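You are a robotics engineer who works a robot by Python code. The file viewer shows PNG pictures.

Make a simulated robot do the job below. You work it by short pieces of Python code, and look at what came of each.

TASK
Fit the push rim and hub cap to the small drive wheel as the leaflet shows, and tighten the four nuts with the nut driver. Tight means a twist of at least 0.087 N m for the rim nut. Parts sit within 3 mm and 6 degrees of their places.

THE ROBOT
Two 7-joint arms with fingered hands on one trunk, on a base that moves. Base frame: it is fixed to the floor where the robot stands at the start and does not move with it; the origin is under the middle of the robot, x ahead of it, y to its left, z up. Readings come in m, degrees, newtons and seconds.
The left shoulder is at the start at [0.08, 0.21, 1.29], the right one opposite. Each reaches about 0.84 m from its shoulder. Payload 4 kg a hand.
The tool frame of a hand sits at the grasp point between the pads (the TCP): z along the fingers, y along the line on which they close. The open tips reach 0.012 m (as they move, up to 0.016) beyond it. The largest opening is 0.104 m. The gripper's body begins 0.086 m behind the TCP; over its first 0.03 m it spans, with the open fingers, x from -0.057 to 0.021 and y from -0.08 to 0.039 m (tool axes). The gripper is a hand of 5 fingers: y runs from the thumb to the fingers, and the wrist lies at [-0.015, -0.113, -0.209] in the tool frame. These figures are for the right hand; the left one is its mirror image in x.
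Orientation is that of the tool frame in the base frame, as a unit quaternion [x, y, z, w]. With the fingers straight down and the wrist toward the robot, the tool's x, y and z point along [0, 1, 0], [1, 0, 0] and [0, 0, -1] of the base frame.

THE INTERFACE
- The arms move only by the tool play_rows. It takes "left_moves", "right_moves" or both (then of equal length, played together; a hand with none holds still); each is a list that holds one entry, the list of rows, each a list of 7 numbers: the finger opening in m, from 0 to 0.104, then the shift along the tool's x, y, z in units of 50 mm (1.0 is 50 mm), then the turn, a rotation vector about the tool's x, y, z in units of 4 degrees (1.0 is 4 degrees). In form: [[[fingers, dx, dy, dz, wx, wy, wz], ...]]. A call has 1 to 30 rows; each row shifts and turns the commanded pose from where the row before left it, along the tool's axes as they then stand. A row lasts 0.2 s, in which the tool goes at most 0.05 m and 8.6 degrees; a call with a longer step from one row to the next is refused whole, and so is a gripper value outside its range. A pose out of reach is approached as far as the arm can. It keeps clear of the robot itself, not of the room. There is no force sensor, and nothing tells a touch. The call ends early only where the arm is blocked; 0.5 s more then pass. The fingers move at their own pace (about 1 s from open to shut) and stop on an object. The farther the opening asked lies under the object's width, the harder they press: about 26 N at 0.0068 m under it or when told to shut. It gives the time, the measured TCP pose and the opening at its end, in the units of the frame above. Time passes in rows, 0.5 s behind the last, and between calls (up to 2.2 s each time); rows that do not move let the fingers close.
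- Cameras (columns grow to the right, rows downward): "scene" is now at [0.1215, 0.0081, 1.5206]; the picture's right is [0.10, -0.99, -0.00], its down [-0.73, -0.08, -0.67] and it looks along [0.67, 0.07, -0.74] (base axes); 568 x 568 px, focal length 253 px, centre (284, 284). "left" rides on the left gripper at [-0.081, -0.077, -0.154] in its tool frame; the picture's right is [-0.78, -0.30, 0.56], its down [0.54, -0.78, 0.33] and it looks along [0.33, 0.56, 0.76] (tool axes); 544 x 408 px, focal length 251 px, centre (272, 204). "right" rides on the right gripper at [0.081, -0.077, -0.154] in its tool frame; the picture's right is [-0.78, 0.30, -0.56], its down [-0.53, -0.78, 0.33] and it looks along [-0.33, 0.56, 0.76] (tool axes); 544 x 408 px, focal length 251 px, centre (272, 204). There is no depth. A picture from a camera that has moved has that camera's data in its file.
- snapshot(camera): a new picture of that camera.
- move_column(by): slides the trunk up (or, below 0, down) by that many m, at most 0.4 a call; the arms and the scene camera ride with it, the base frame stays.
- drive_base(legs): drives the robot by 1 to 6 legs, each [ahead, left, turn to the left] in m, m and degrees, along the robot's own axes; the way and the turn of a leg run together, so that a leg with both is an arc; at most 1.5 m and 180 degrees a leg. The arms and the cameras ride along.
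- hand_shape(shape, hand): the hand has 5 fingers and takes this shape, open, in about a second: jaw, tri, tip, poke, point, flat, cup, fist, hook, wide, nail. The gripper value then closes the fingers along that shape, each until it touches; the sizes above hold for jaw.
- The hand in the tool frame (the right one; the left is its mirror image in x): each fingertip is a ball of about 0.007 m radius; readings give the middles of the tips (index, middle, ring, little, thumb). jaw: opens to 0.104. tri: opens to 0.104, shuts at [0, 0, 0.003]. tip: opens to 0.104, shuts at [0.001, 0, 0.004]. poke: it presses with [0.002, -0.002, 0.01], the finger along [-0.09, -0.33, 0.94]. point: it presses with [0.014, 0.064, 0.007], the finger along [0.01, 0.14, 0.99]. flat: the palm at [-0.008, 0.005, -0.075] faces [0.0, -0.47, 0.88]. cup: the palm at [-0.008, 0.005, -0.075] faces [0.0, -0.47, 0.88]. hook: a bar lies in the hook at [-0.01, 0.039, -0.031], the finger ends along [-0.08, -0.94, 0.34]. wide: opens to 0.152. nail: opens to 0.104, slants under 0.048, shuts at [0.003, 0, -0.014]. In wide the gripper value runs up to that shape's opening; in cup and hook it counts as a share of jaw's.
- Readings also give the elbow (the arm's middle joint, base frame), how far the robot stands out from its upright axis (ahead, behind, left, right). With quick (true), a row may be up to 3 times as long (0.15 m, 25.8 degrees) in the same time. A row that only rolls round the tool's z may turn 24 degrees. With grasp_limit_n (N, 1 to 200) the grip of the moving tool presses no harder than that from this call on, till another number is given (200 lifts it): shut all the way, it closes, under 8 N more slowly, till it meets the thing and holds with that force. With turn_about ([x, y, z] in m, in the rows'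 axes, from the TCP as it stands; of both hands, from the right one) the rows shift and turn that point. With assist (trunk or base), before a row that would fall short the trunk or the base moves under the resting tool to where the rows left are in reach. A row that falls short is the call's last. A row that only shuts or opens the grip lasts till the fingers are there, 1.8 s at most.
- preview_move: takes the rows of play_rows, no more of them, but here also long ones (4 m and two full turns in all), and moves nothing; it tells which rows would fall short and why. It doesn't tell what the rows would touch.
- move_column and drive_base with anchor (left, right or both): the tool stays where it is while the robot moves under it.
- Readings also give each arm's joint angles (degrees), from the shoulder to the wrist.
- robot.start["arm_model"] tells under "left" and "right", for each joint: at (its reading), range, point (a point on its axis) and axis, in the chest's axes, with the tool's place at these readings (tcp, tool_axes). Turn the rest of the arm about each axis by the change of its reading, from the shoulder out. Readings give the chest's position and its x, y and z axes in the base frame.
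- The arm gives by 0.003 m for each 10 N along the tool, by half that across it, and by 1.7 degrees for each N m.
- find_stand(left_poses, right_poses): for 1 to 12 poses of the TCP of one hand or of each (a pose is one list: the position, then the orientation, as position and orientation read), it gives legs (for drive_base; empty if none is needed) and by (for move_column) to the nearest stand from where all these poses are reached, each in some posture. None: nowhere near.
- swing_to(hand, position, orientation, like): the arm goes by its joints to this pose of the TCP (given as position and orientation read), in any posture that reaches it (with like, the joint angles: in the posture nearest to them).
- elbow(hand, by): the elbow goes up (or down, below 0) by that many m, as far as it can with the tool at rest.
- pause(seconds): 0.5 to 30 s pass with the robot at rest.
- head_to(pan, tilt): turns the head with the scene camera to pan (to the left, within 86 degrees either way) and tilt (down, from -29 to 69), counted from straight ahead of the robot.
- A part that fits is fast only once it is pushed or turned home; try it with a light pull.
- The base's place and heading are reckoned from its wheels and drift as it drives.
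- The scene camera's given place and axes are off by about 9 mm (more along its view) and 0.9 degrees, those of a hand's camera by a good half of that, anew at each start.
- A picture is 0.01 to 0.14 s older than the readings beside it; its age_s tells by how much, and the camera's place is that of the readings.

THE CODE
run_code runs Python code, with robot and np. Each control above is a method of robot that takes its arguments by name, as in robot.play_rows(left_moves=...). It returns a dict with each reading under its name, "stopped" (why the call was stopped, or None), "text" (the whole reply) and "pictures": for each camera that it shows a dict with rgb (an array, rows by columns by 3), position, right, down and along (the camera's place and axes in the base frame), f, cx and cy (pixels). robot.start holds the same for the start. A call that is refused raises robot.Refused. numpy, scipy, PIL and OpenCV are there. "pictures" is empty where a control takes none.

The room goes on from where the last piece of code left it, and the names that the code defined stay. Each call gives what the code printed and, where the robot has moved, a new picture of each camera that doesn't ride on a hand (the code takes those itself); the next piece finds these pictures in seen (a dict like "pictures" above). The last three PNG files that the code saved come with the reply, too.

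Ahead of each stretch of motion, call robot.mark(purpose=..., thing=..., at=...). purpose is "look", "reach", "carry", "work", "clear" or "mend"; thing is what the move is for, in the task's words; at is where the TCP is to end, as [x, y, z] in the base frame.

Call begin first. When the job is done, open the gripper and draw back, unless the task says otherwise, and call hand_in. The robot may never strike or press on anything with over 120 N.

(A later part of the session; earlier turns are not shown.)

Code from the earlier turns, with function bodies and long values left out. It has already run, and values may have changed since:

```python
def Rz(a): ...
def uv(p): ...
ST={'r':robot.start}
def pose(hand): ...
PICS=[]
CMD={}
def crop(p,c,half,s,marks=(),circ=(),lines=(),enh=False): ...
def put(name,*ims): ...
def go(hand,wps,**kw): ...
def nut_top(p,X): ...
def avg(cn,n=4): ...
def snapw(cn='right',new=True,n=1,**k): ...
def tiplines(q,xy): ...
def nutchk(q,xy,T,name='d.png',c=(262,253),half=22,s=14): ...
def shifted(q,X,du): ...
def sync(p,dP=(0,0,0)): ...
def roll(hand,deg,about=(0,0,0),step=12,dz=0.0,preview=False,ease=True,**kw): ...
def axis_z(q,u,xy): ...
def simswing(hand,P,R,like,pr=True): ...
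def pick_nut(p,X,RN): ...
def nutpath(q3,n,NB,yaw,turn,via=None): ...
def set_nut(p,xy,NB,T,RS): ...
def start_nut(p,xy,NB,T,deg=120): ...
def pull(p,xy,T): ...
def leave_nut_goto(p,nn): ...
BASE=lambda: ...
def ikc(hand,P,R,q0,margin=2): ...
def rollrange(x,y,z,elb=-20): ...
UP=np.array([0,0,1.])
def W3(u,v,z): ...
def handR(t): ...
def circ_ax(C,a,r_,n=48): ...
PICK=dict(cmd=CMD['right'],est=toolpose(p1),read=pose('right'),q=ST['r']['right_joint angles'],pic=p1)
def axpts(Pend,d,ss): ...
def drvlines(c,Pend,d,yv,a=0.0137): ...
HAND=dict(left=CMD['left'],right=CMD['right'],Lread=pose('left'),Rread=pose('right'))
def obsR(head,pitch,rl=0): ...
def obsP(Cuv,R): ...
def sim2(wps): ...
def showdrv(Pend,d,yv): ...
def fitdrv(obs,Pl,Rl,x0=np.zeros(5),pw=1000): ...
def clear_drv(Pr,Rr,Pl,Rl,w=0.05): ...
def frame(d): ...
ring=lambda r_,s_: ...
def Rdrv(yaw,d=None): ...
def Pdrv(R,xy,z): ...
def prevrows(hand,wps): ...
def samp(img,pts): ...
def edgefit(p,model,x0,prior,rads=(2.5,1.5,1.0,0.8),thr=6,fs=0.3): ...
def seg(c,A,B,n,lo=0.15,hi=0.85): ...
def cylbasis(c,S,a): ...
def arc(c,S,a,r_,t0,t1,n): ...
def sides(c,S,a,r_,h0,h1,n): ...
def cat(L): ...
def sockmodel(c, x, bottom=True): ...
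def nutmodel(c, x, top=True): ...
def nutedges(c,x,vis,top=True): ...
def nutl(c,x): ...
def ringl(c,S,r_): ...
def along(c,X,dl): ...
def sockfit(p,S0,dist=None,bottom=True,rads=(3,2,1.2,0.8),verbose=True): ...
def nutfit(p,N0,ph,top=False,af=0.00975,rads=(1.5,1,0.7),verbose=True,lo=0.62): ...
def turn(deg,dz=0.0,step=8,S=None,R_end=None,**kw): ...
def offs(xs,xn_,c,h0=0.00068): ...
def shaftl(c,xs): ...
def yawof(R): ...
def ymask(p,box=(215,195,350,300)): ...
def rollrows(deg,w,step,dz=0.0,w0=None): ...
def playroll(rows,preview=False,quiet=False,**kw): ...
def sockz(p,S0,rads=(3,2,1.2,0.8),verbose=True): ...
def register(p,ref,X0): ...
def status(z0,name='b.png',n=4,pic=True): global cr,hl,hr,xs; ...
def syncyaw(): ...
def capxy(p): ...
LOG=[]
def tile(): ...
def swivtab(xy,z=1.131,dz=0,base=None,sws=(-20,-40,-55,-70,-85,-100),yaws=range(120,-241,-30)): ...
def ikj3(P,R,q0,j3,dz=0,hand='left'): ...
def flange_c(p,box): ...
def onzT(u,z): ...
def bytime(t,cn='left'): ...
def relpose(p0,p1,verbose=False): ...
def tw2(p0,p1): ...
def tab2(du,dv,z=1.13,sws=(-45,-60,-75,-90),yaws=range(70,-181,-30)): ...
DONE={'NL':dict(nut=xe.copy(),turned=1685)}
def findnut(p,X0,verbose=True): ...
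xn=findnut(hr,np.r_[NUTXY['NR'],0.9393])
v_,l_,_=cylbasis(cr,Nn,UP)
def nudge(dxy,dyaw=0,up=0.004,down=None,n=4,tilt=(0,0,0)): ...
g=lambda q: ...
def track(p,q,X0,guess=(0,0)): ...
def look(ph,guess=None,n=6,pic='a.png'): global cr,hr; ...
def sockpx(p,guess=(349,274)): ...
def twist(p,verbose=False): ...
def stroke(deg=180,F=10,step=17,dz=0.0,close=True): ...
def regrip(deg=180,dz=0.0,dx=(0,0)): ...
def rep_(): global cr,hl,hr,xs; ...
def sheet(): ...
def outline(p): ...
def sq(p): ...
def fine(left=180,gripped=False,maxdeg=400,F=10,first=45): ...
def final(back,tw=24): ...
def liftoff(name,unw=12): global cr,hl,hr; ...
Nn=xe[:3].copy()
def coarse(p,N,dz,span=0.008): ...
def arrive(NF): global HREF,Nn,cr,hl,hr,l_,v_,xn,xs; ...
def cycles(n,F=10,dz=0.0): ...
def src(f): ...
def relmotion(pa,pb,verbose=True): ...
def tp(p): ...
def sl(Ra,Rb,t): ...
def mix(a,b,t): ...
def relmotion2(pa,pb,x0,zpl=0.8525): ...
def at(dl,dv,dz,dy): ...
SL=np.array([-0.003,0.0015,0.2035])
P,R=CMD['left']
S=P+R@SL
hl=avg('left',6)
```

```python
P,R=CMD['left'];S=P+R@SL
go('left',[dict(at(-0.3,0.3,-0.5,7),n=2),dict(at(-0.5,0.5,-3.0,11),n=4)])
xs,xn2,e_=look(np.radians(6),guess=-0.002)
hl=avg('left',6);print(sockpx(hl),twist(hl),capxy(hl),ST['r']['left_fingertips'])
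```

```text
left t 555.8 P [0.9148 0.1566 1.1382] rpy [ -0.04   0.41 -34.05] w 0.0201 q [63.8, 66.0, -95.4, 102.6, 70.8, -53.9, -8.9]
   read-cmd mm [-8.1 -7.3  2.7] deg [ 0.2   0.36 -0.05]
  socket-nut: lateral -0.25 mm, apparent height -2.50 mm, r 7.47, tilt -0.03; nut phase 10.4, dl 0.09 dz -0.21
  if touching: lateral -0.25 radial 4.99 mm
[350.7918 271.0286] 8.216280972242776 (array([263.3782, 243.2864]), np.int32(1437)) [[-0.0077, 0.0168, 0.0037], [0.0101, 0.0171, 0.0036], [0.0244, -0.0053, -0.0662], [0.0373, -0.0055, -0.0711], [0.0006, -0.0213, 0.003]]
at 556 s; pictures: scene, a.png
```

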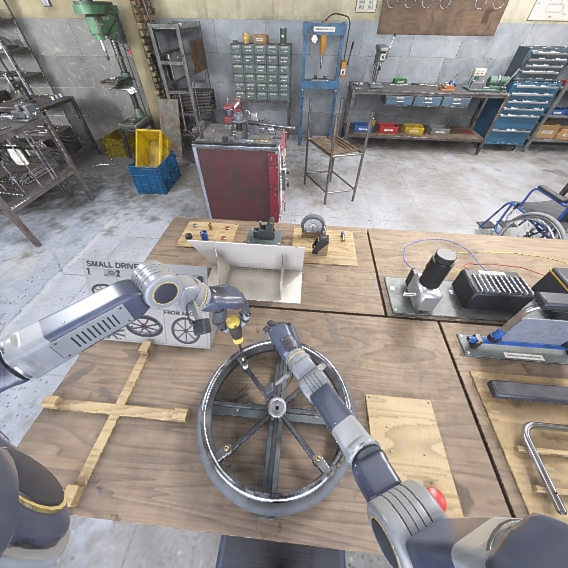

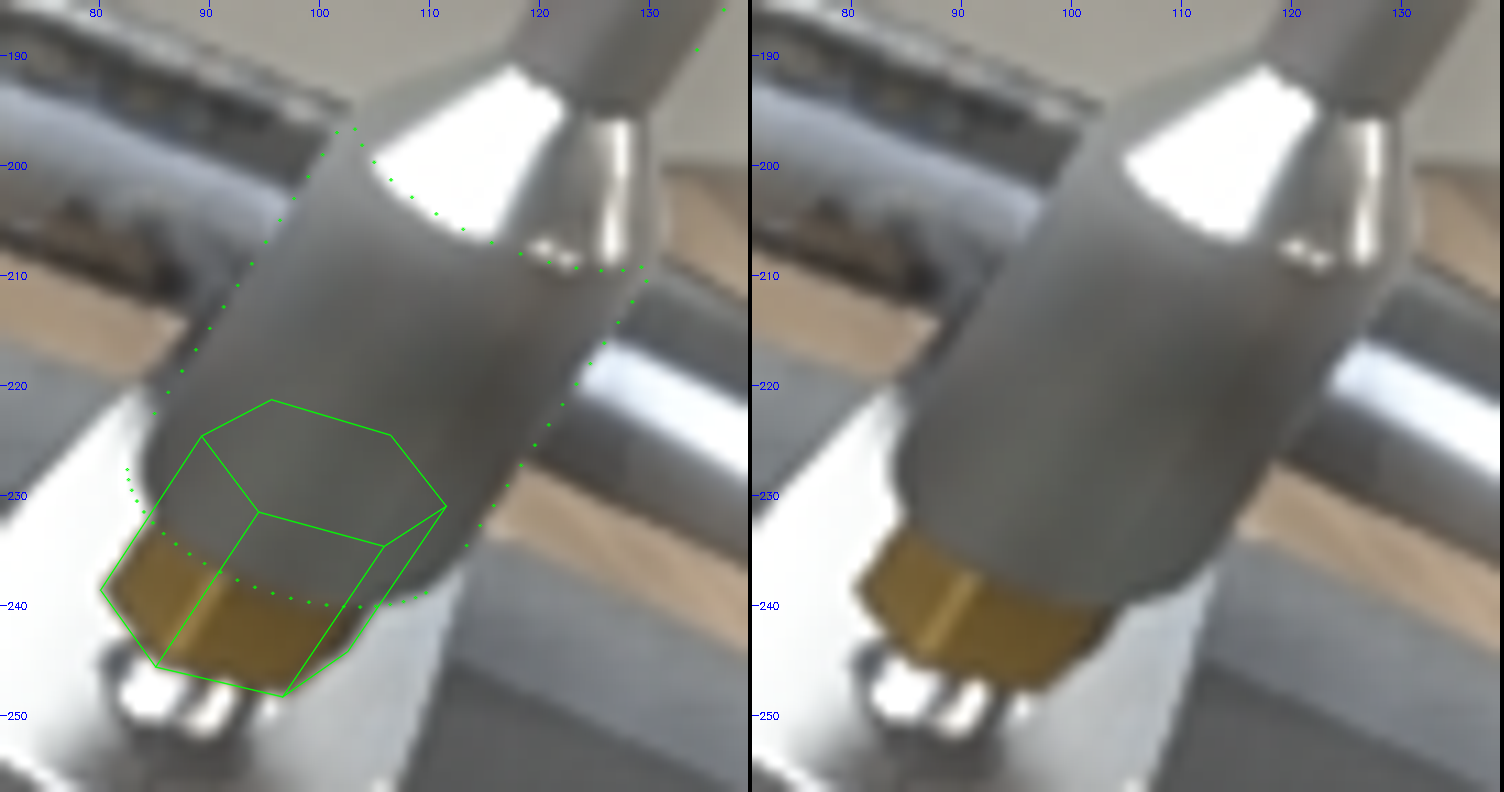

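```python
P,R=CMD['left']
go('left',[dict(P=P+np.array([-0.0006,-0.001,-0.005]),n=3),dict(P=P+np.array([-0.0012,-0.0018,-0.0088]),n=3)])
syncyaw();xs=np.r_[Nn[:2],0.928];TURNED=[48.];ZL=[];LOG.clear()
rep_()
if xs[2]<0.9295:
    stroke(91,F=26,close=False)
sheet()
```

```text
left t 557.4 P [0.9124 0.1545 1.1303] rpy [  0.01   0.26 -33.95] w 0.0201 q [64.0, 65.6, -96.8, 102.4, 70.0, -52.6, -8.9]
   read-cmd mm [-9.3 -7.6  3.6] deg [0.15 0.21 0.05]
t 557 turned 48 yaw -33.9 w 0.020 | z 0.9270 lat -0.1 | cap [263.2 243.4] twist 9 thumb x 1.2 | q [ 64  66 -97 102  70 -53  -9]
t 559 turned 139 yaw -125.2 w 0.020 | z 0.9271 lat -0.2 | cap [263.5 243.5] twist 12 thumb x 1.2 | q [  34   73  -88   61  108  -97 -111]
at 559 s; pictures: scene, b.png
```

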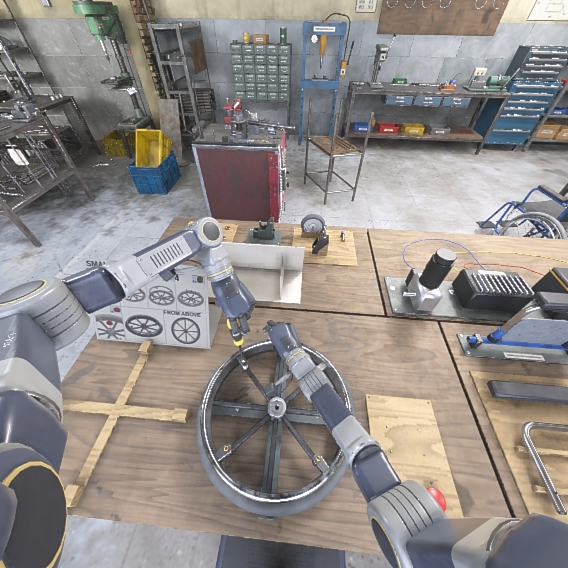

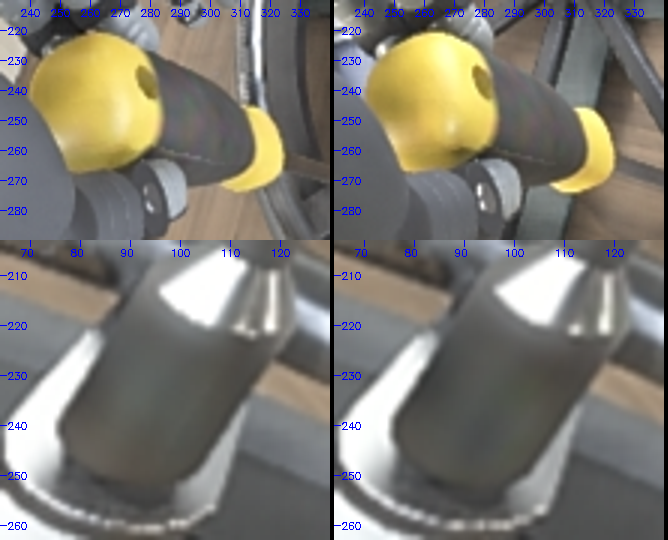

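```python
playroll([[0.02,0,0,0,0,0,0],[0.03,0,0,0,0,0,0]],quiet=True);rep_()
c_,a_=capxy(hl)
if np.abs(c_-[263,242]).max()<4.5:
    regrip(180,dz=0.0008)
sheet()
```

```text
t 560 turned 139 yaw -124.9 w 0.031 | z 0.9269 lat -0.1 | cap [262.4 241.8] twist 11 thumb x 0.0 | q [  34   73  -88   61  108  -97 -110]
t 564 turned 139 yaw 55.2 w 0.055 | z 0.9267 lat -0.3 | cap [261.3 242.1] twist 6 thumb x 0.7 | q [  36   42  -80  105    5 -109   86]
at 564 s; pictures: scene, b.png
```

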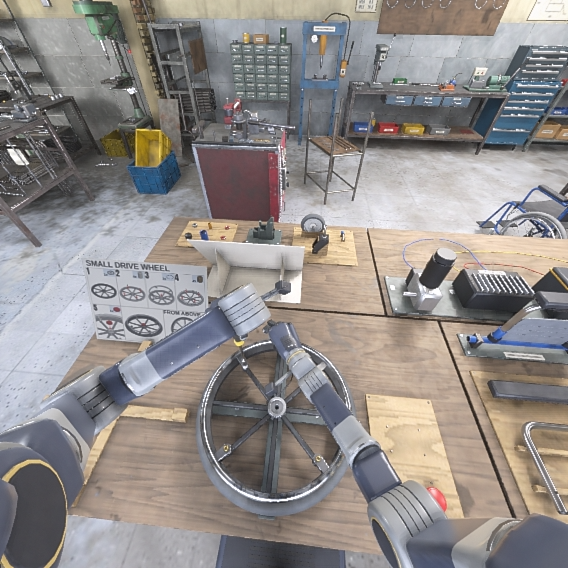

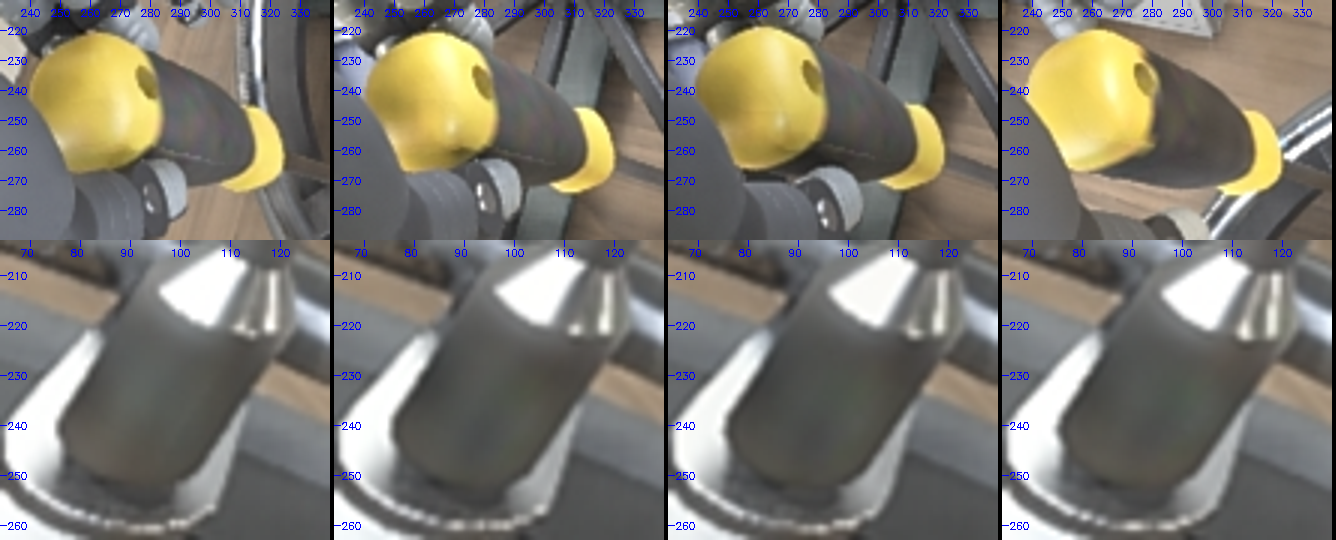

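```python
def lagged(t0):
    t1=twist(hl);c_,a_=capxy(hl)
    return (t1>900 and t0<900) or (t1<900 and t0<900 and t1-t0>17) or (t1<900 and t1>42) or ST['r']['left_fingertips'][4][0]<-0.0028 or np.abs(c_-[264,243.5]).max()>4.5
def cycles2(n,F=10,dz=0.0):
    for i in range(n):
        t0=twist(hl);stroke(F=F)
        if lagged(t0): print('LAG',t0,twist(hl));return True
        regrip(dz=dz if xs[2]>0.9243 else 0)
    return False
LOG.clear()
try: print(cycles2(3,dz=0.0004))
except Exception as e: print('EXC',e)
sheet();print(ST['r']['left_elbow'])
```

```text
t 568 turned 319 yaw -124.7 w 0.025 | z 0.9266 lat -0.1 | cap [262.9 242.7] twist 6 thumb x 0.3 | q [  34   72  -87   61  107  -97 -110]
t 572 turned 319 yaw 55.1 w 0.056 | z 0.9261 lat -0.2 | cap [262.4 242.8] twist 15 thumb x 0.2 | q [  35   40  -78  105    2 -109   84]
t 577 turned 499 yaw -125.0 w 0.024 | z 0.9261 lat -0.1 | cap [263.7 242.5] twist 11 thumb x -1.1 | q [  34   71  -85   61  106  -98 -110]
t 581 turned 499 yaw 55.0 w 0.057 | z 0.9258 lat -0.2 | cap [261.1 242.8] twist 6 thumb x 0.1 | q [  36   42  -80  105    4 -109   86]
t 585 turned 679 yaw -124.9 w 0.025 | z 0.9258 lat -0.2 | cap [262.3 243.1] twist 4 thumb x -0.8 | q [  34   71  -86   61  107  -98 -110]
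t 589 turned 679 yaw 55.2 w 0.056 | z 0.9253 lat -0.2 | cap [262.  242.4] twist 16 thumb x 0.1 | q [  36   43  -80  105    6 -109   87]
False
[0.6418, 0.2745, 1.2347]
at 589 s; pictures: scene, b.png, c.png
```

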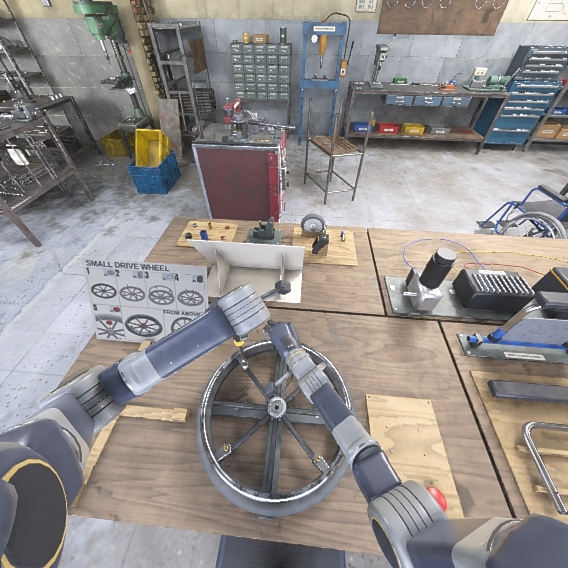

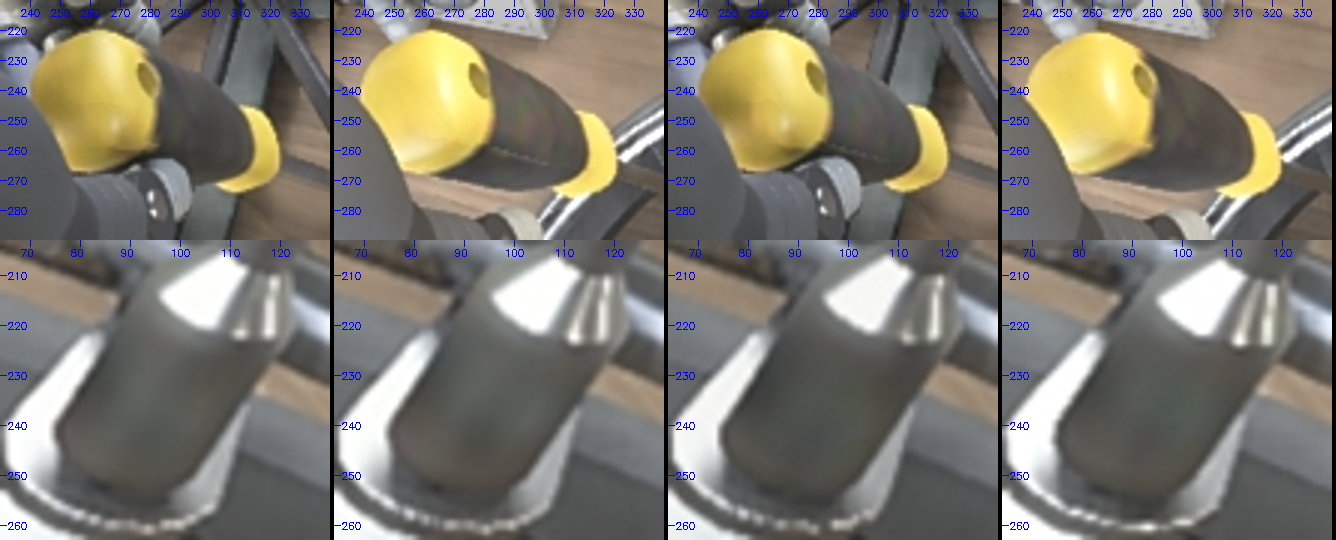

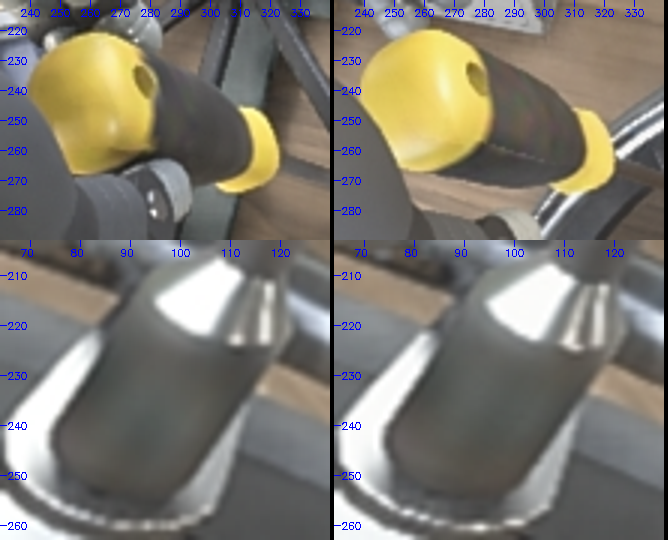

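```python
LOG.clear()
try: print(cycles2(5,dz=0.0004))
except Exception as e: print('EXC',e)
sheet();print(ST['r']['left_elbow'],pose('left')[0])
```

```text
t 593 turned 859 yaw -125.2 w 0.024 | z 0.9252 lat -0.2 | cap [264.2 243.2] twist 13 thumb x -1.4 | q [  34   72  -88   60  108  -97 -111]
t 597 turned 859 yaw 55.0 w 0.057 | z 0.9247 lat -0.2 | cap [261.1 243.7] twist 7 thumb x 0.4 | q [  35   40  -78  105    2 -109   83]
t 602 turned 1039 yaw -125.0 w 0.025 | z 0.9249 lat -0.3 | cap [262.6 244. ] twist 2 thumb x 0.1 | q [  34   70  -84   61  104  -98 -110]
t 606 turned 1039 yaw 55.2 w 0.056 | z 0.9243 lat -0.3 | cap [261.2 242.5] twist 16 thumb x -0.2 | q [  36   41  -79  104    3 -109   85]
t 610 turned 1219 yaw -125.0 w 0.026 | z 0.9248 lat -0.2 | cap [262.4 241.9] twist 13 thumb x 0.2 | q [  34   72  -86   61  107  -98 -110]
t 614 turned 1219 yaw 55.0 w 0.055 | z 0.9244 lat -0.3 | cap [260.5 242.6] twist 10 thumb x 0.6 | q [  36   41  -79  104    3 -109   85]
t 618 turned 1399 yaw -125.2 w 0.024 | z 0.9251 lat -0.2 | cap [262.3 243.5] twist 11 thumb x -0.4 | q [  34   71  -86   60  106  -98 -111]
t 622 turned 1399 yaw 54.8 w 0.057 | z 0.9243 lat -0.3 | cap [261.6 243.1] twist 20 thumb x 0.3 | q [  36   40  -78  105    2 -109   84]
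t 626 turned 1579 yaw -124.8 w 0.024 | z 0.9250 lat -0.3 | cap [262.5 243.3] twist 17 thumb x -0.3 | q [  34   71  -86   60  106  -98 -111]
t 630 turned 1579 yaw 55.0 w 0.057 | z 0.9244 lat -0.3 | cap [261.2 243. ] twist 15 thumb x -0.5 | q [  35   40  -78  104    2 -109   83]
False
[0.6361, 0.2634, 1.2257] [0.9157 0.1547 1.1259]
at 630 s; pictures: scene, b.png, c.png, a.png
```

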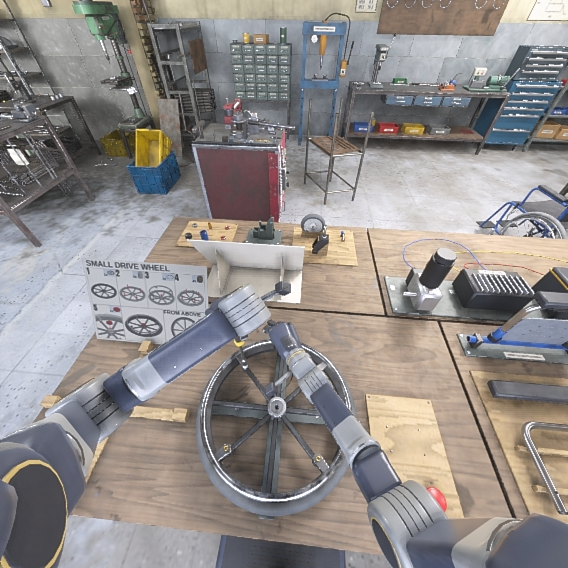

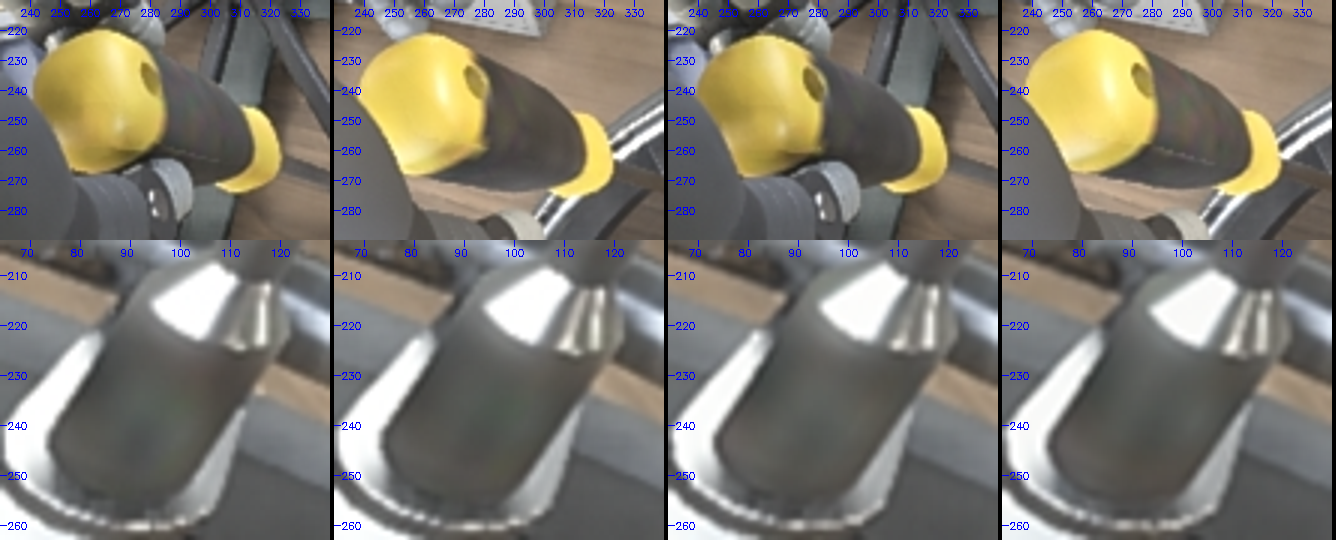

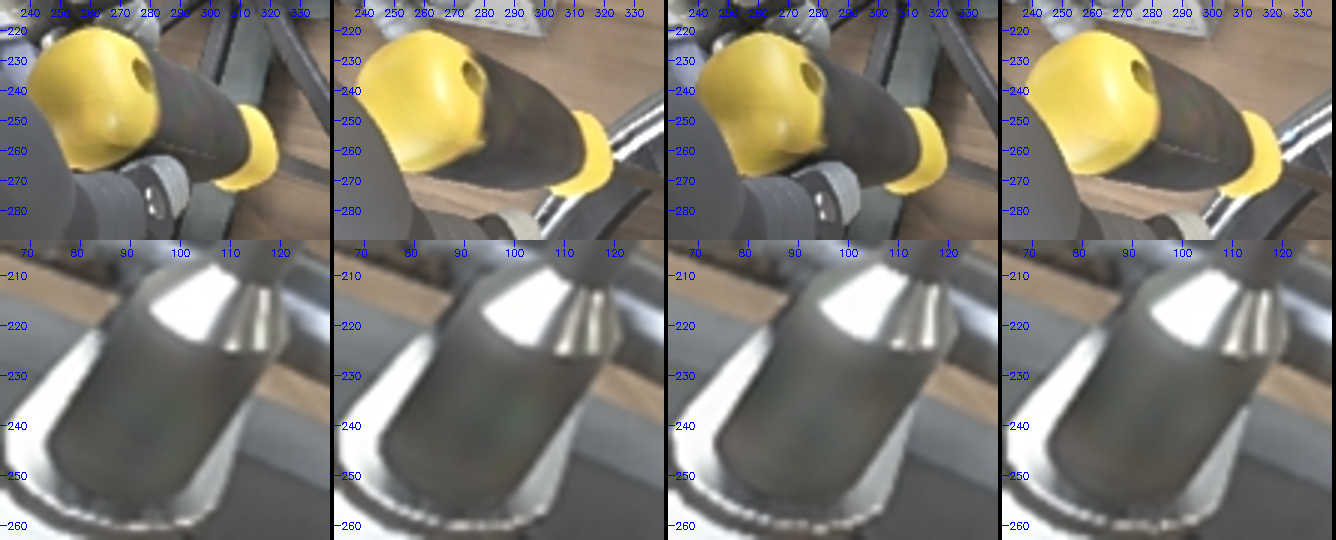

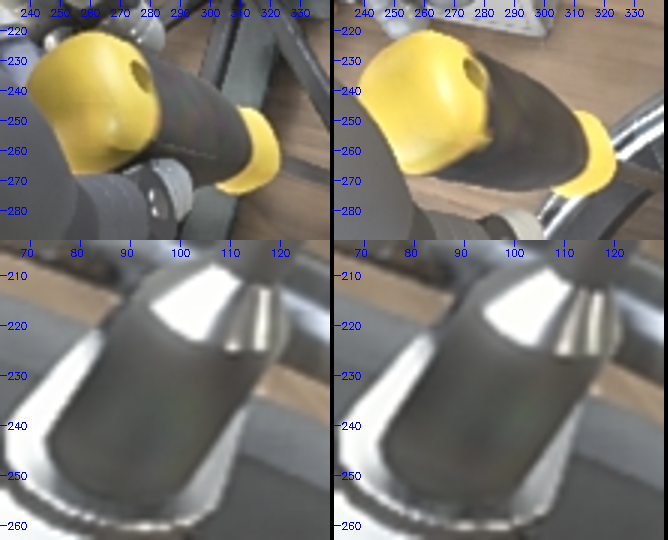

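```python
LOG.clear()
def fine2(steps,F=20):
    y0=yawof(pose('left')[1]);t0=twist(hl);tot=0
    for i,s_ in enumerate(steps):
        stroke(s_,F=F,step=15,close=(i==0));tot+=s_
        lag=(yawof(pose('left')[1])-(y0-tot)+180)%360-180;t1=twist(hl);print('    lag %.2f twist %.0f -> %.0f'%(lag,t0,t1))
        if lag>0.42 or t1>900 or t1-t0>12 or ST['r']['left_fingertips'][4][0]<-0.0026: return True,tot
    return False,tot
try: print(fine2([110,35,35]))
except Exception as e: print('EXC',e)
sheet()
```

```text
t 634 turned 1689 yaw -55.3 w 0.025 | z 0.9246 lat -0.3 | cap [260.9 241.3] twist 13 thumb x 0.8 | q [ 60  62 -90  93  86 -62 -42]
    lag -0.28 twist 15 -> 13
t 635 turned 1724 yaw -90.0 w 0.024 | z 0.9247 lat -0.3 | cap [261.5 240.4] twist 17 thumb x -0.9 | q [ 48  66 -86  76 102 -80 -80]
    lag 0.02 twist 15 -> 17
t 636 turned 1759 yaw -124.8 w 0.025 | z 0.9248 lat -0.3 | cap [261.5 241. ] twist 21 thumb x -0.9 | q [  34   71  -85   60  105  -98 -110]
    lag 0.22 twist 15 -> 21
(False, 180)
at 636 s; pictures: scene, b.png
```

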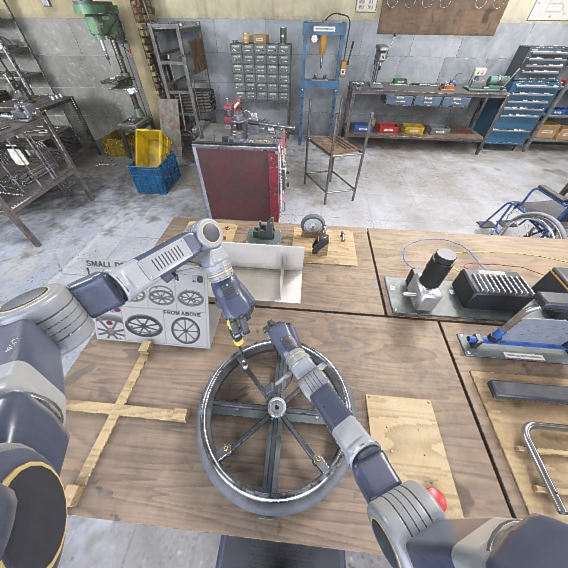

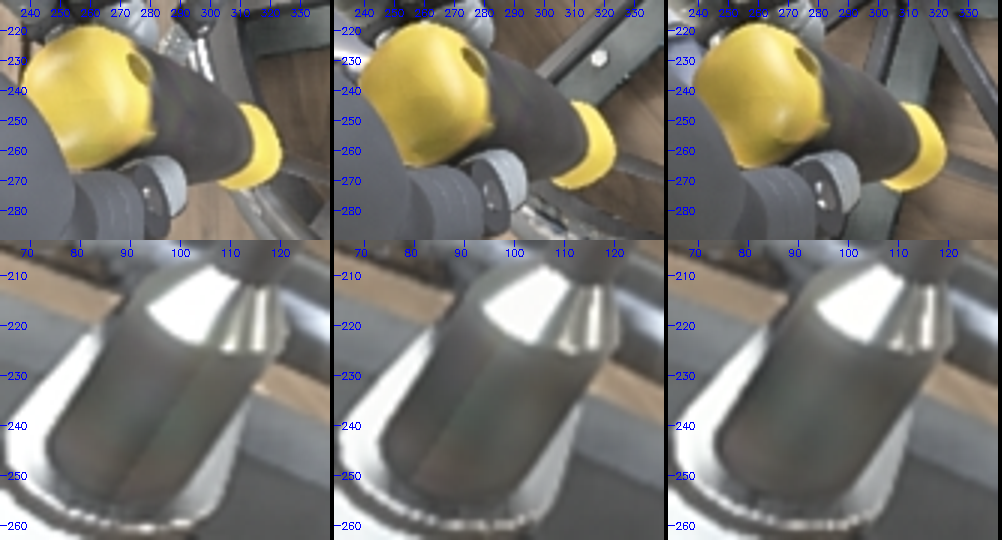

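```python
for i in range(175,245):
    p=PICS[i]
    if p['cam']!='scene' and (PICS[i+1]['cam']!=p['cam'] or np.linalg.norm(tp(PICS[i+1])[0]-tp(p)[0])>0.006): print(i,p['cam'],np.round(uv(tp(p)[0]),3),np.round(tp(p)[1][:,2],2))
print(HAND,PICK)
put('a.png',crop(PICS[241],(280,245),(60,45),7),crop(hl,(280,245),(60,45),7))
```

```text
0.9739,  0.2271, -0.0026],
       [ 0.2271, -0.9739,  0.0023],
       [-0.002 , -0.0028, -1.    ]])), 'est': (array([ 0.8621, -0.4994,  0.8694]), array([[ 0.9745,  0.2244,  0.0037],
       [ 0.2244, -0.9745, -0.0028],
       [ 0.0029,  0.0036, -1.    ]])), 'read': (array([ 0.8627, -0.4987,  0.8688]), array([[ 0.974 ,  0.2266,  0.0002],
       [ 0.2266, -0.974 , -0.002 ],
       [-0.0002,  0.002 , -1.    ]])), 'q': [35.0, 25.2, -7.2, 73.0, -29.6, -80.1, 62.7], 'pic': {'position': array([ 0.9249, -0.4046,  1.0238]), 'right': array([-0.6903, -0.465 ,  0.5544]), 'down': array([-0.6963,  0.6353, -0.334 ]), 'along': array([-0.1969, -0.6165, -0.7623]), 'f': 250.9, 'cx': 272.0, 'cy': 204.0, 'age_s': 0.045, 'rgb': array([[[216, 198, 173],
        [214, 196, 172],
        [212, 195, 171],
        ...,
        [144,  70,  61],
        [221, 109,  97],
        [205,  70,  57]],

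       [[216, 198, 173],
        [215, 198, 174],
        [214, 197, 172],
        ...,
        [159,  55,  46],
        [181,  54,  42],
        [194,  54,  42]],

       [[217, 200, 175],
        [214, 197, 173],
        [214, 197, 173],
        ...,
        [171,  38,  27],
        [203,  58,  46],
        [189,  41,  29]],

       ...,

       [[247, 222, 178],
        [245, 220, 174],
        [242, 217, 171],
        ...,
        [163, 156, 143],
        [162, 155, 143],
        [161, 156, 142]],

       [[246, 220, 176],
        [243, 217, 171],
        [240, 214, 168],
        ...,
        [162, 155, 142],
        [161, 154, 142],
        [160, 154, 141]],

       [[242, 216, 171],
        [241, 214, 168],
        [238, 211, 164],
        ...,
        [159, 152, 140],
        [159, 152, 140],
        [157, 150, 138]]], shape=(408, 544, 3), dtype=uint8), 'cam': 'right', 'tag': '', 'id': 186, 'stand': 3, 'P': array([ 0.8627, -0.4987,  0.8688]), 'R': array([[ 0.974 ,  0.2266,  0.0002],
       [ 0.2266, -0.974 , -0.002 ],
       [-0.0002,  0.002 , -1.    ]]), 'cmd': (array([ 0.8629, -0.4975,  0.87  ]), array([[ 0.9739,  0.2271, -0.0026],
       [ 0.2271, -0.9739,  0.0023],
       [-0.002 , -0.0028, -1.    ]])), 'state': {'stopped': None, 't': 188.2, 'left_position': [0.6364, 0.3612, 1.0832], 'left_orientation': [0.621, 0.784, -0.003, -0.001], 'left_width': 0.0443, 'left_shape': 'tri', 'left_fingertips': [[-0.0074, 0.03, 0.0041], [0.0099, 0.0308, 0.0044], [0.0244, -0.0069, -0.0548], [0.0363, -0.0083, -0.0621], [-0.0008, -0.031, 0.003]], 'left_joint angles': [34.0, 30.9, 2.9, 116.6, 21.8, -115.1, -21.8], 'left_elbow': [0.43, 0.2365, 1.03], 'right_position': [0.8627, -0.4987, 0.8688], 'right_orientation': [0.993, 0.114, 0.0, 0.001], 'right_width': 0.0363, 'right_shape':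 'tri', 'right_fingertips': [[0.009, 0.0239, 0.0043], [-0.009, 0.0253, 0.0036], [-0.0256, -0.0075, -0.0565], [-0.0357, -0.0084, -0.0612], [-0.0001, -0.0255, 0.0027]], 'right_joint angles': [35.0, 25.2, -7.2, 73.0, -29.6, -80.1, 62.7], 'right_elbow': [0.5348, -0.3169, 1.0172], "right joints allow a turn about the tool's z of": [80.0, -160.0], 'trunk travel left (down, up)': [-0.673, 0.167], 'robot x, y, heading': [0.3087, -0.09, 13.1], 'stands out': [0.486, 0.27, 0.424, 0.588], 'chest position': [0.3121, -0.0847, 1.2985], 'chest axes': [[0.9739, 0.2271, -0.0023], [-0.2271, 0.9739, 0.0002], [0.0023, 0.0003, 1.0]], 'head pan, tilt': [6.0, 47.4]}, 'g': array([[196.6977, 196.0577, 195.0538, ...,  97.8121, 108.0772, 107.696 ],
       [197.0642, 196.5194, 195.6597, ...,  89.4335,  96.2318,  96.7971],
       [197.2987, 196.7159, 196.1554, ...,  87.0411,  94.322 ,  92.6029],
       ...,
       [217.1082, 215.48  , 212.6589, ..., 155.1972, 154.4763, 154.1257],
       [214.967 , 213.2565, 210.2472, ..., 153.6881, 152.912 , 152.5039],
       [213.2327, 211.6349, 208.5425, ..., 152.7141, 151.7897, 151.207 ]], shape=(408, 544), dtype=float32), 'mask': array([[1, 1, 1, ..., 1, 1, 1],
       [1, 1, 1, ..., 1, 1, 1],
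       [1, 1, 1, ..., 1, 1, 1],
       ...,
       [1, 1, 1, ..., 0, 0, 0],
       [1, 1, 1, ..., 0, 0, 0],
       [1, 1, 1, ..., 0, 0, 0]], shape=(408, 544), dtype=uint8), 'est': (array([ 0.9265, -0.3996,  1.0345]), array([[-0.686 , -0.7007, -0.1963],
       [-0.4647,  0.6294, -0.6228],
       [ 0.5599, -0.336 , -0.7574]]))}, 'pic2': {'position': array([ 0.9246, -0.4046,  1.024 ]), 'right': array([-0.6905, -0.4647,  0.5544]), 'down': array([-0.696 ,  0.6354, -0.3342]), 'along': array([-0.1969, -0.6166, -0.7622]), 'f': 250.9, 'cx': 272.0, 'cy': 204.0, 'age_s': 0.015, 'rgb': array([[[220, 203, 178],
        [218, 201, 177],
        [216, 200, 176],
        ...,
        [144,  56,  46],
        [214, 104,  92],
        [166,  49,  36]],

       [[221, 203, 179],
        [221, 203, 179],
        [219, 201, 177],
        ...,
        [153,  39,  29],
        [186,  58,  46],
        [200,  67,  54]],

       [[222, 204, 179],
        [220, 202, 177],
        [220, 203, 178],
        ...,
        [189,  46,  34],
        [205,  59,  46],
        [184,  39,  26]],

       ...,

       [[251, 225, 178],
        [247, 221, 174],
        [246, 219, 173],
        ...,
        [165, 160, 146],
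        [166, 161, 147],
        [165, 159, 145]],

       [[250, 223, 176],
        [245, 219, 172],
        [244, 217, 171],
        ...,
        [166, 160, 146],
        [164, 158, 145],
        [163, 157, 144]],

       [[248, 222, 174],
        [243, 218, 170],
        [240, 214, 167],
        ...,
        [164, 158, 145],
        [163, 156, 143],
        [161, 155, 142]]], shape=(408, 544, 3), dtype=uint8), 'cam': 'right', 'tag': '', 'id': 187, 'stand': 3, 'P': array([ 0.8624, -0.4988,  0.8691]), 'R': array([[ 0.9745,  0.2245,  0.0002],
       [ 0.2245, -0.9745, -0.002 ],
       [-0.0002,  0.002 , -1.    ]]), 'cmd': (array([ 0.8629, -0.4975,  0.87  ]), array([[ 0.9739,  0.2271, -0.0026],
       [ 0.2271, -0.9739,  0.0023],
       [-0.002 , -0.0028, -1.    ]])), 'state': {'stopped': None, 't': 189.3, 'left_position': [0.6363, 0.3612, 1.0832], 'left_orientation': [0.621, 0.784, -0.003, -0.001], 'left_width': 0.0443, 'left_shape': 'tri', 'left_fingertips': [[-0.0074, 0.03, 0.0041], [0.0099, 0.0308, 0.0044], [0.0244, -0.0069, -0.0548], [0.0363, -0.0083, -0.0621], [-0.0008, -0.031, 0.003]], 'left_joint angles': [34.0, 30.9, 2.9, 116.6, 21.8, -115.1, -21.8], 'left_elbow': [0.43, 0.2365, 1.03], 'right_position': [0.8624, -0.4988, 0.8691], 'right_orientation': [0.994, 0.113, 0.0, 0.001], 'right_width': 0.0217, 'right_shape': 'tri', 'right_fingertips': [[0.0076, 0.0166, 0.0045], [-0.0091, 0.0158, 0.0043], [-0.0257, -0.0062, -0.0578], [-0.0359, -0.0082, -0.0634], [-0.0004, -0.0197, 0.0024]], 'right_joint angles': [35.0, 25.1, -7.2, 73.1, -29.6, -80.1, 62.7], 'right_elbow': [0.5348, -0.3169, 1.0172], "right joints allow a turn about the tool's z of": [80.0, -160.0], 'trunk travel left (down, up)': [-0.673, 0.167], 'robot x, y, heading': [0.3087, -0.0901, 13.1], 'stands out':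 [0.486, 0.27, 0.424, 0.581], 'chest position': [0.3119, -0.0848, 1.2985], 'chest axes': [[0.9739, 0.2271, -0.0022], [-0.2271, 0.9739, 0.0002], [0.0022, 0.0003, 1.0]], 'head pan, tilt': [6.0, 47.4]}, 'g': array([[201.6253, 200.9401, 199.7725, ...,  87.6278, 102.6447, 100.7919],
       [202.0744, 201.5411, 200.5762, ...,  84.2309,  95.5561,  97.3406],
       [202.1017, 201.7417, 201.6175, ...,  91.631 ,  96.0698,  93.069 ],
       ...,
       [219.3893, 217.6267, 215.109 , ..., 158.8124, 158.2684, 157.8743],
       [217.5607, 215.6184, 212.9266, ..., 157.8159, 156.7411, 156.0723],
       [216.6023, 214.502 , 211.5509, ..., 157.2562, 155.7582, 154.9863]], shape=(408, 544), dtype=float32), 'mask': array([[1, 1, 1, ..., 1, 1, 1],
       [1, 1, 1, ..., 1, 1, 1],
       [1, 1, 1, ..., 1, 1, 1],
       ...,
       [1, 1, 1, ..., 0, 0, 0],
       [1, 1, 1, ..., 0, 0, 0],
       [1, 1, 1, ..., 0, 0, 0]], shape=(408, 544), dtype=uint8), 'est': (array([ 0.9265, -0.3998,  1.035 ]), array([[-0.686 , -0.7004, -0.1973],
       [-0.4644,  0.6302, -0.6222],
       [ 0.5601, -0.3352, -0.7576]]))}}
at 636 s; pictures: a.png
```

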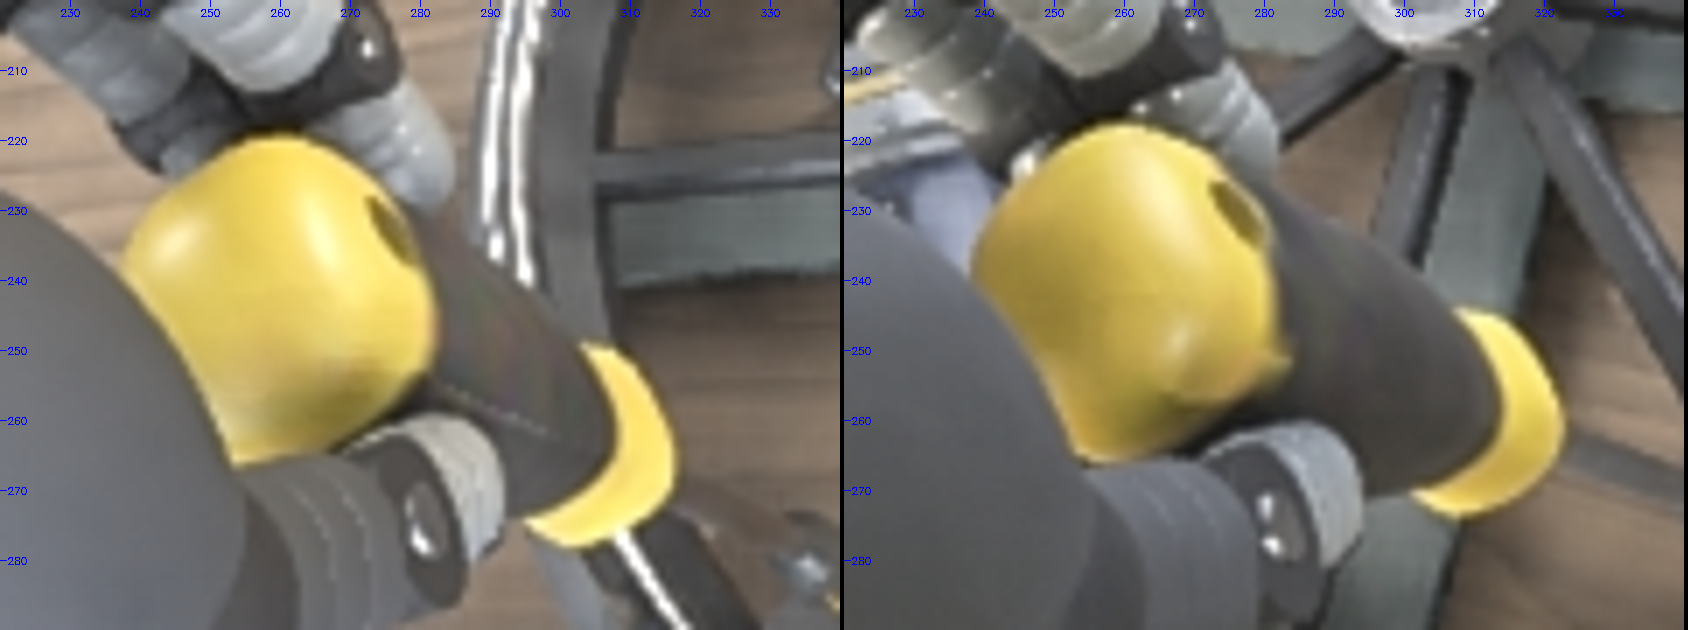

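```python
LOG.clear()
try:
    regrip(180)
    y0=yawof(pose('left')[1]);t0=twist(hl);tot=0
    for i,s_ in enumerate([25,15,12,10,10]):
        stroke(s_,F=20,step=7,close=(i==0));tot+=s_
        lag=(yawof(pose('left')[1])-(y0-tot)+180)%360-180;t1=twist(hl);print('    lag %.2f twist %.0f -> %.0f'%(lag,t0,t1))
        if lag>0.45 or t1>900 or t1-t0>20 or ST['r']['left_fingertips'][4][0]<-0.0035: break
except Exception as e: print('EXC',e)
sheet()
```

```text
t 640 turned 1759 yaw 54.6 w 0.056 | z 0.9243 lat -0.4 | cap [259.6 242.7] twist 37 thumb x -1.8 | q [  35   39  -78  104    1 -108   83]
t 643 turned 1784 yaw 29.9 w 0.024 | z 0.9244 lat -0.3 | cap [260.8 241.7] twist 48 thumb x -2.7 | q [ 51  41 -87 111   9 -91  62]
    lag 0.28 twist 37 -> 48
t 644 turned 1799 yaw 15.5 w 0.024 | z 0.9245 lat -0.2 | cap [260.6 242.2] twist 48 thumb x -2.7 | q [ 58  44 -91 112  18 -81  49]
    lag 0.91 twist 37 -> 48
at 644 s; pictures: scene, b.png
```

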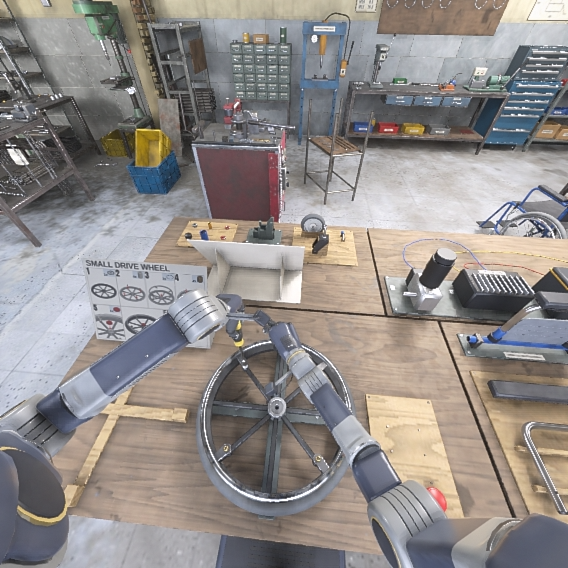

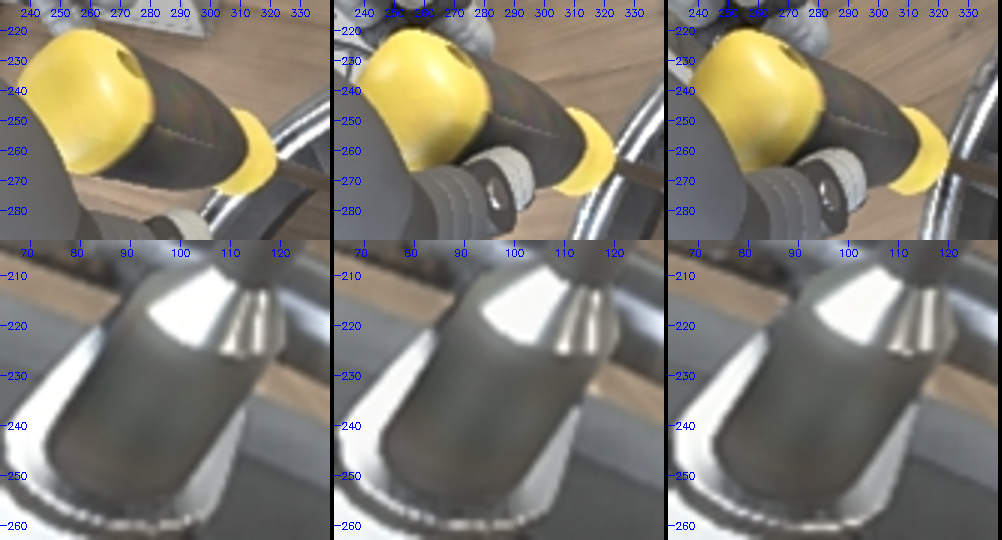

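```python
pa=avg('left',10)
playroll([[0.042,0,0,0,0,0,0]],quiet=True)
pb=avg('left',10);x=relmotion2(pa,pb,np.zeros(6));TQ=abs(np.degrees(x[5]))/1.7;print('twist about %.2f N m'%TQ,twist(pb))
if TQ>0.2:
    robot.mark(purpose='clear',thing='nut driver off the far-left nut',at=[float(a) for a in pose('left')[0]+UP*0.03])
    playroll(rollrows(-30,0.045,14)+[[0.0,0,0,0,0,0,0]],quiet=True,grasp_limit_n=26);syncyaw()
    xe,xs=liftoff('far-left nut',unw=7)
    print(twist(hl,True),capxy(hl),ST['r']['left_fingertips'])
    DONE['FL']=dict(nut=xe,turned=1799)
    put('b.png',crop(hl,(280,245),(110,90),5))
```

```text
n 178 moved mm [-0.31  0.58  0.52] deg [-0.036 -0.033 -0.399] res 0.079
twist about 0.23 N m 999.0
[[-0.0079, 0.0171, 0.0038], [0.0094, 0.0162, 0.004], [0.0252, -0.0069, -0.0643], [0.0364, -0.0069, -0.069], [0.0009, -0.0231, 0.0025]]
left t 650.0 P [0.9163 0.1538 1.1561] rpy [ 0.18 -0.18 51.72] w 0.0202 q [34.1, 42.8, -74.6, 107.7, 5.1, -111.9, 79.6]
   read-cmd mm [-7.  -7.1  3.4] deg [ 0.25  0.03 -0.  ]
nut lateral 0.11 mm, top z 0.9338, phase -20.3, AF 9.92, e 0.18
socket lateral 0.66 mm, z 0.9556, tilt 0.48 deg, r 7.42, len 22.09, e 0.38
nut [0.9145 0.1529 0.9338] moved [ 0.0005  0.0008 -0.0055] yaw 51.717252419200086 phase-yaw -12.020084447843644 [347.8822 276.8246]
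hole [277.  233.4] cap [262.  241.7] angle 9.7 dark 0.29
9.670421506203274 (array([262.1086, 241.2432]), np.int32(1538)) [[-0.01, 0.017, 0.0041], [0.0093, 0.0172, 0.0043], [0.0242, -0.0048, -0.0646], [0.0372, -0.0057, -0.0714], [0.0, -0.0231, 0.0032]]
at 650 s; pictures: scene, a.png, b.png
```

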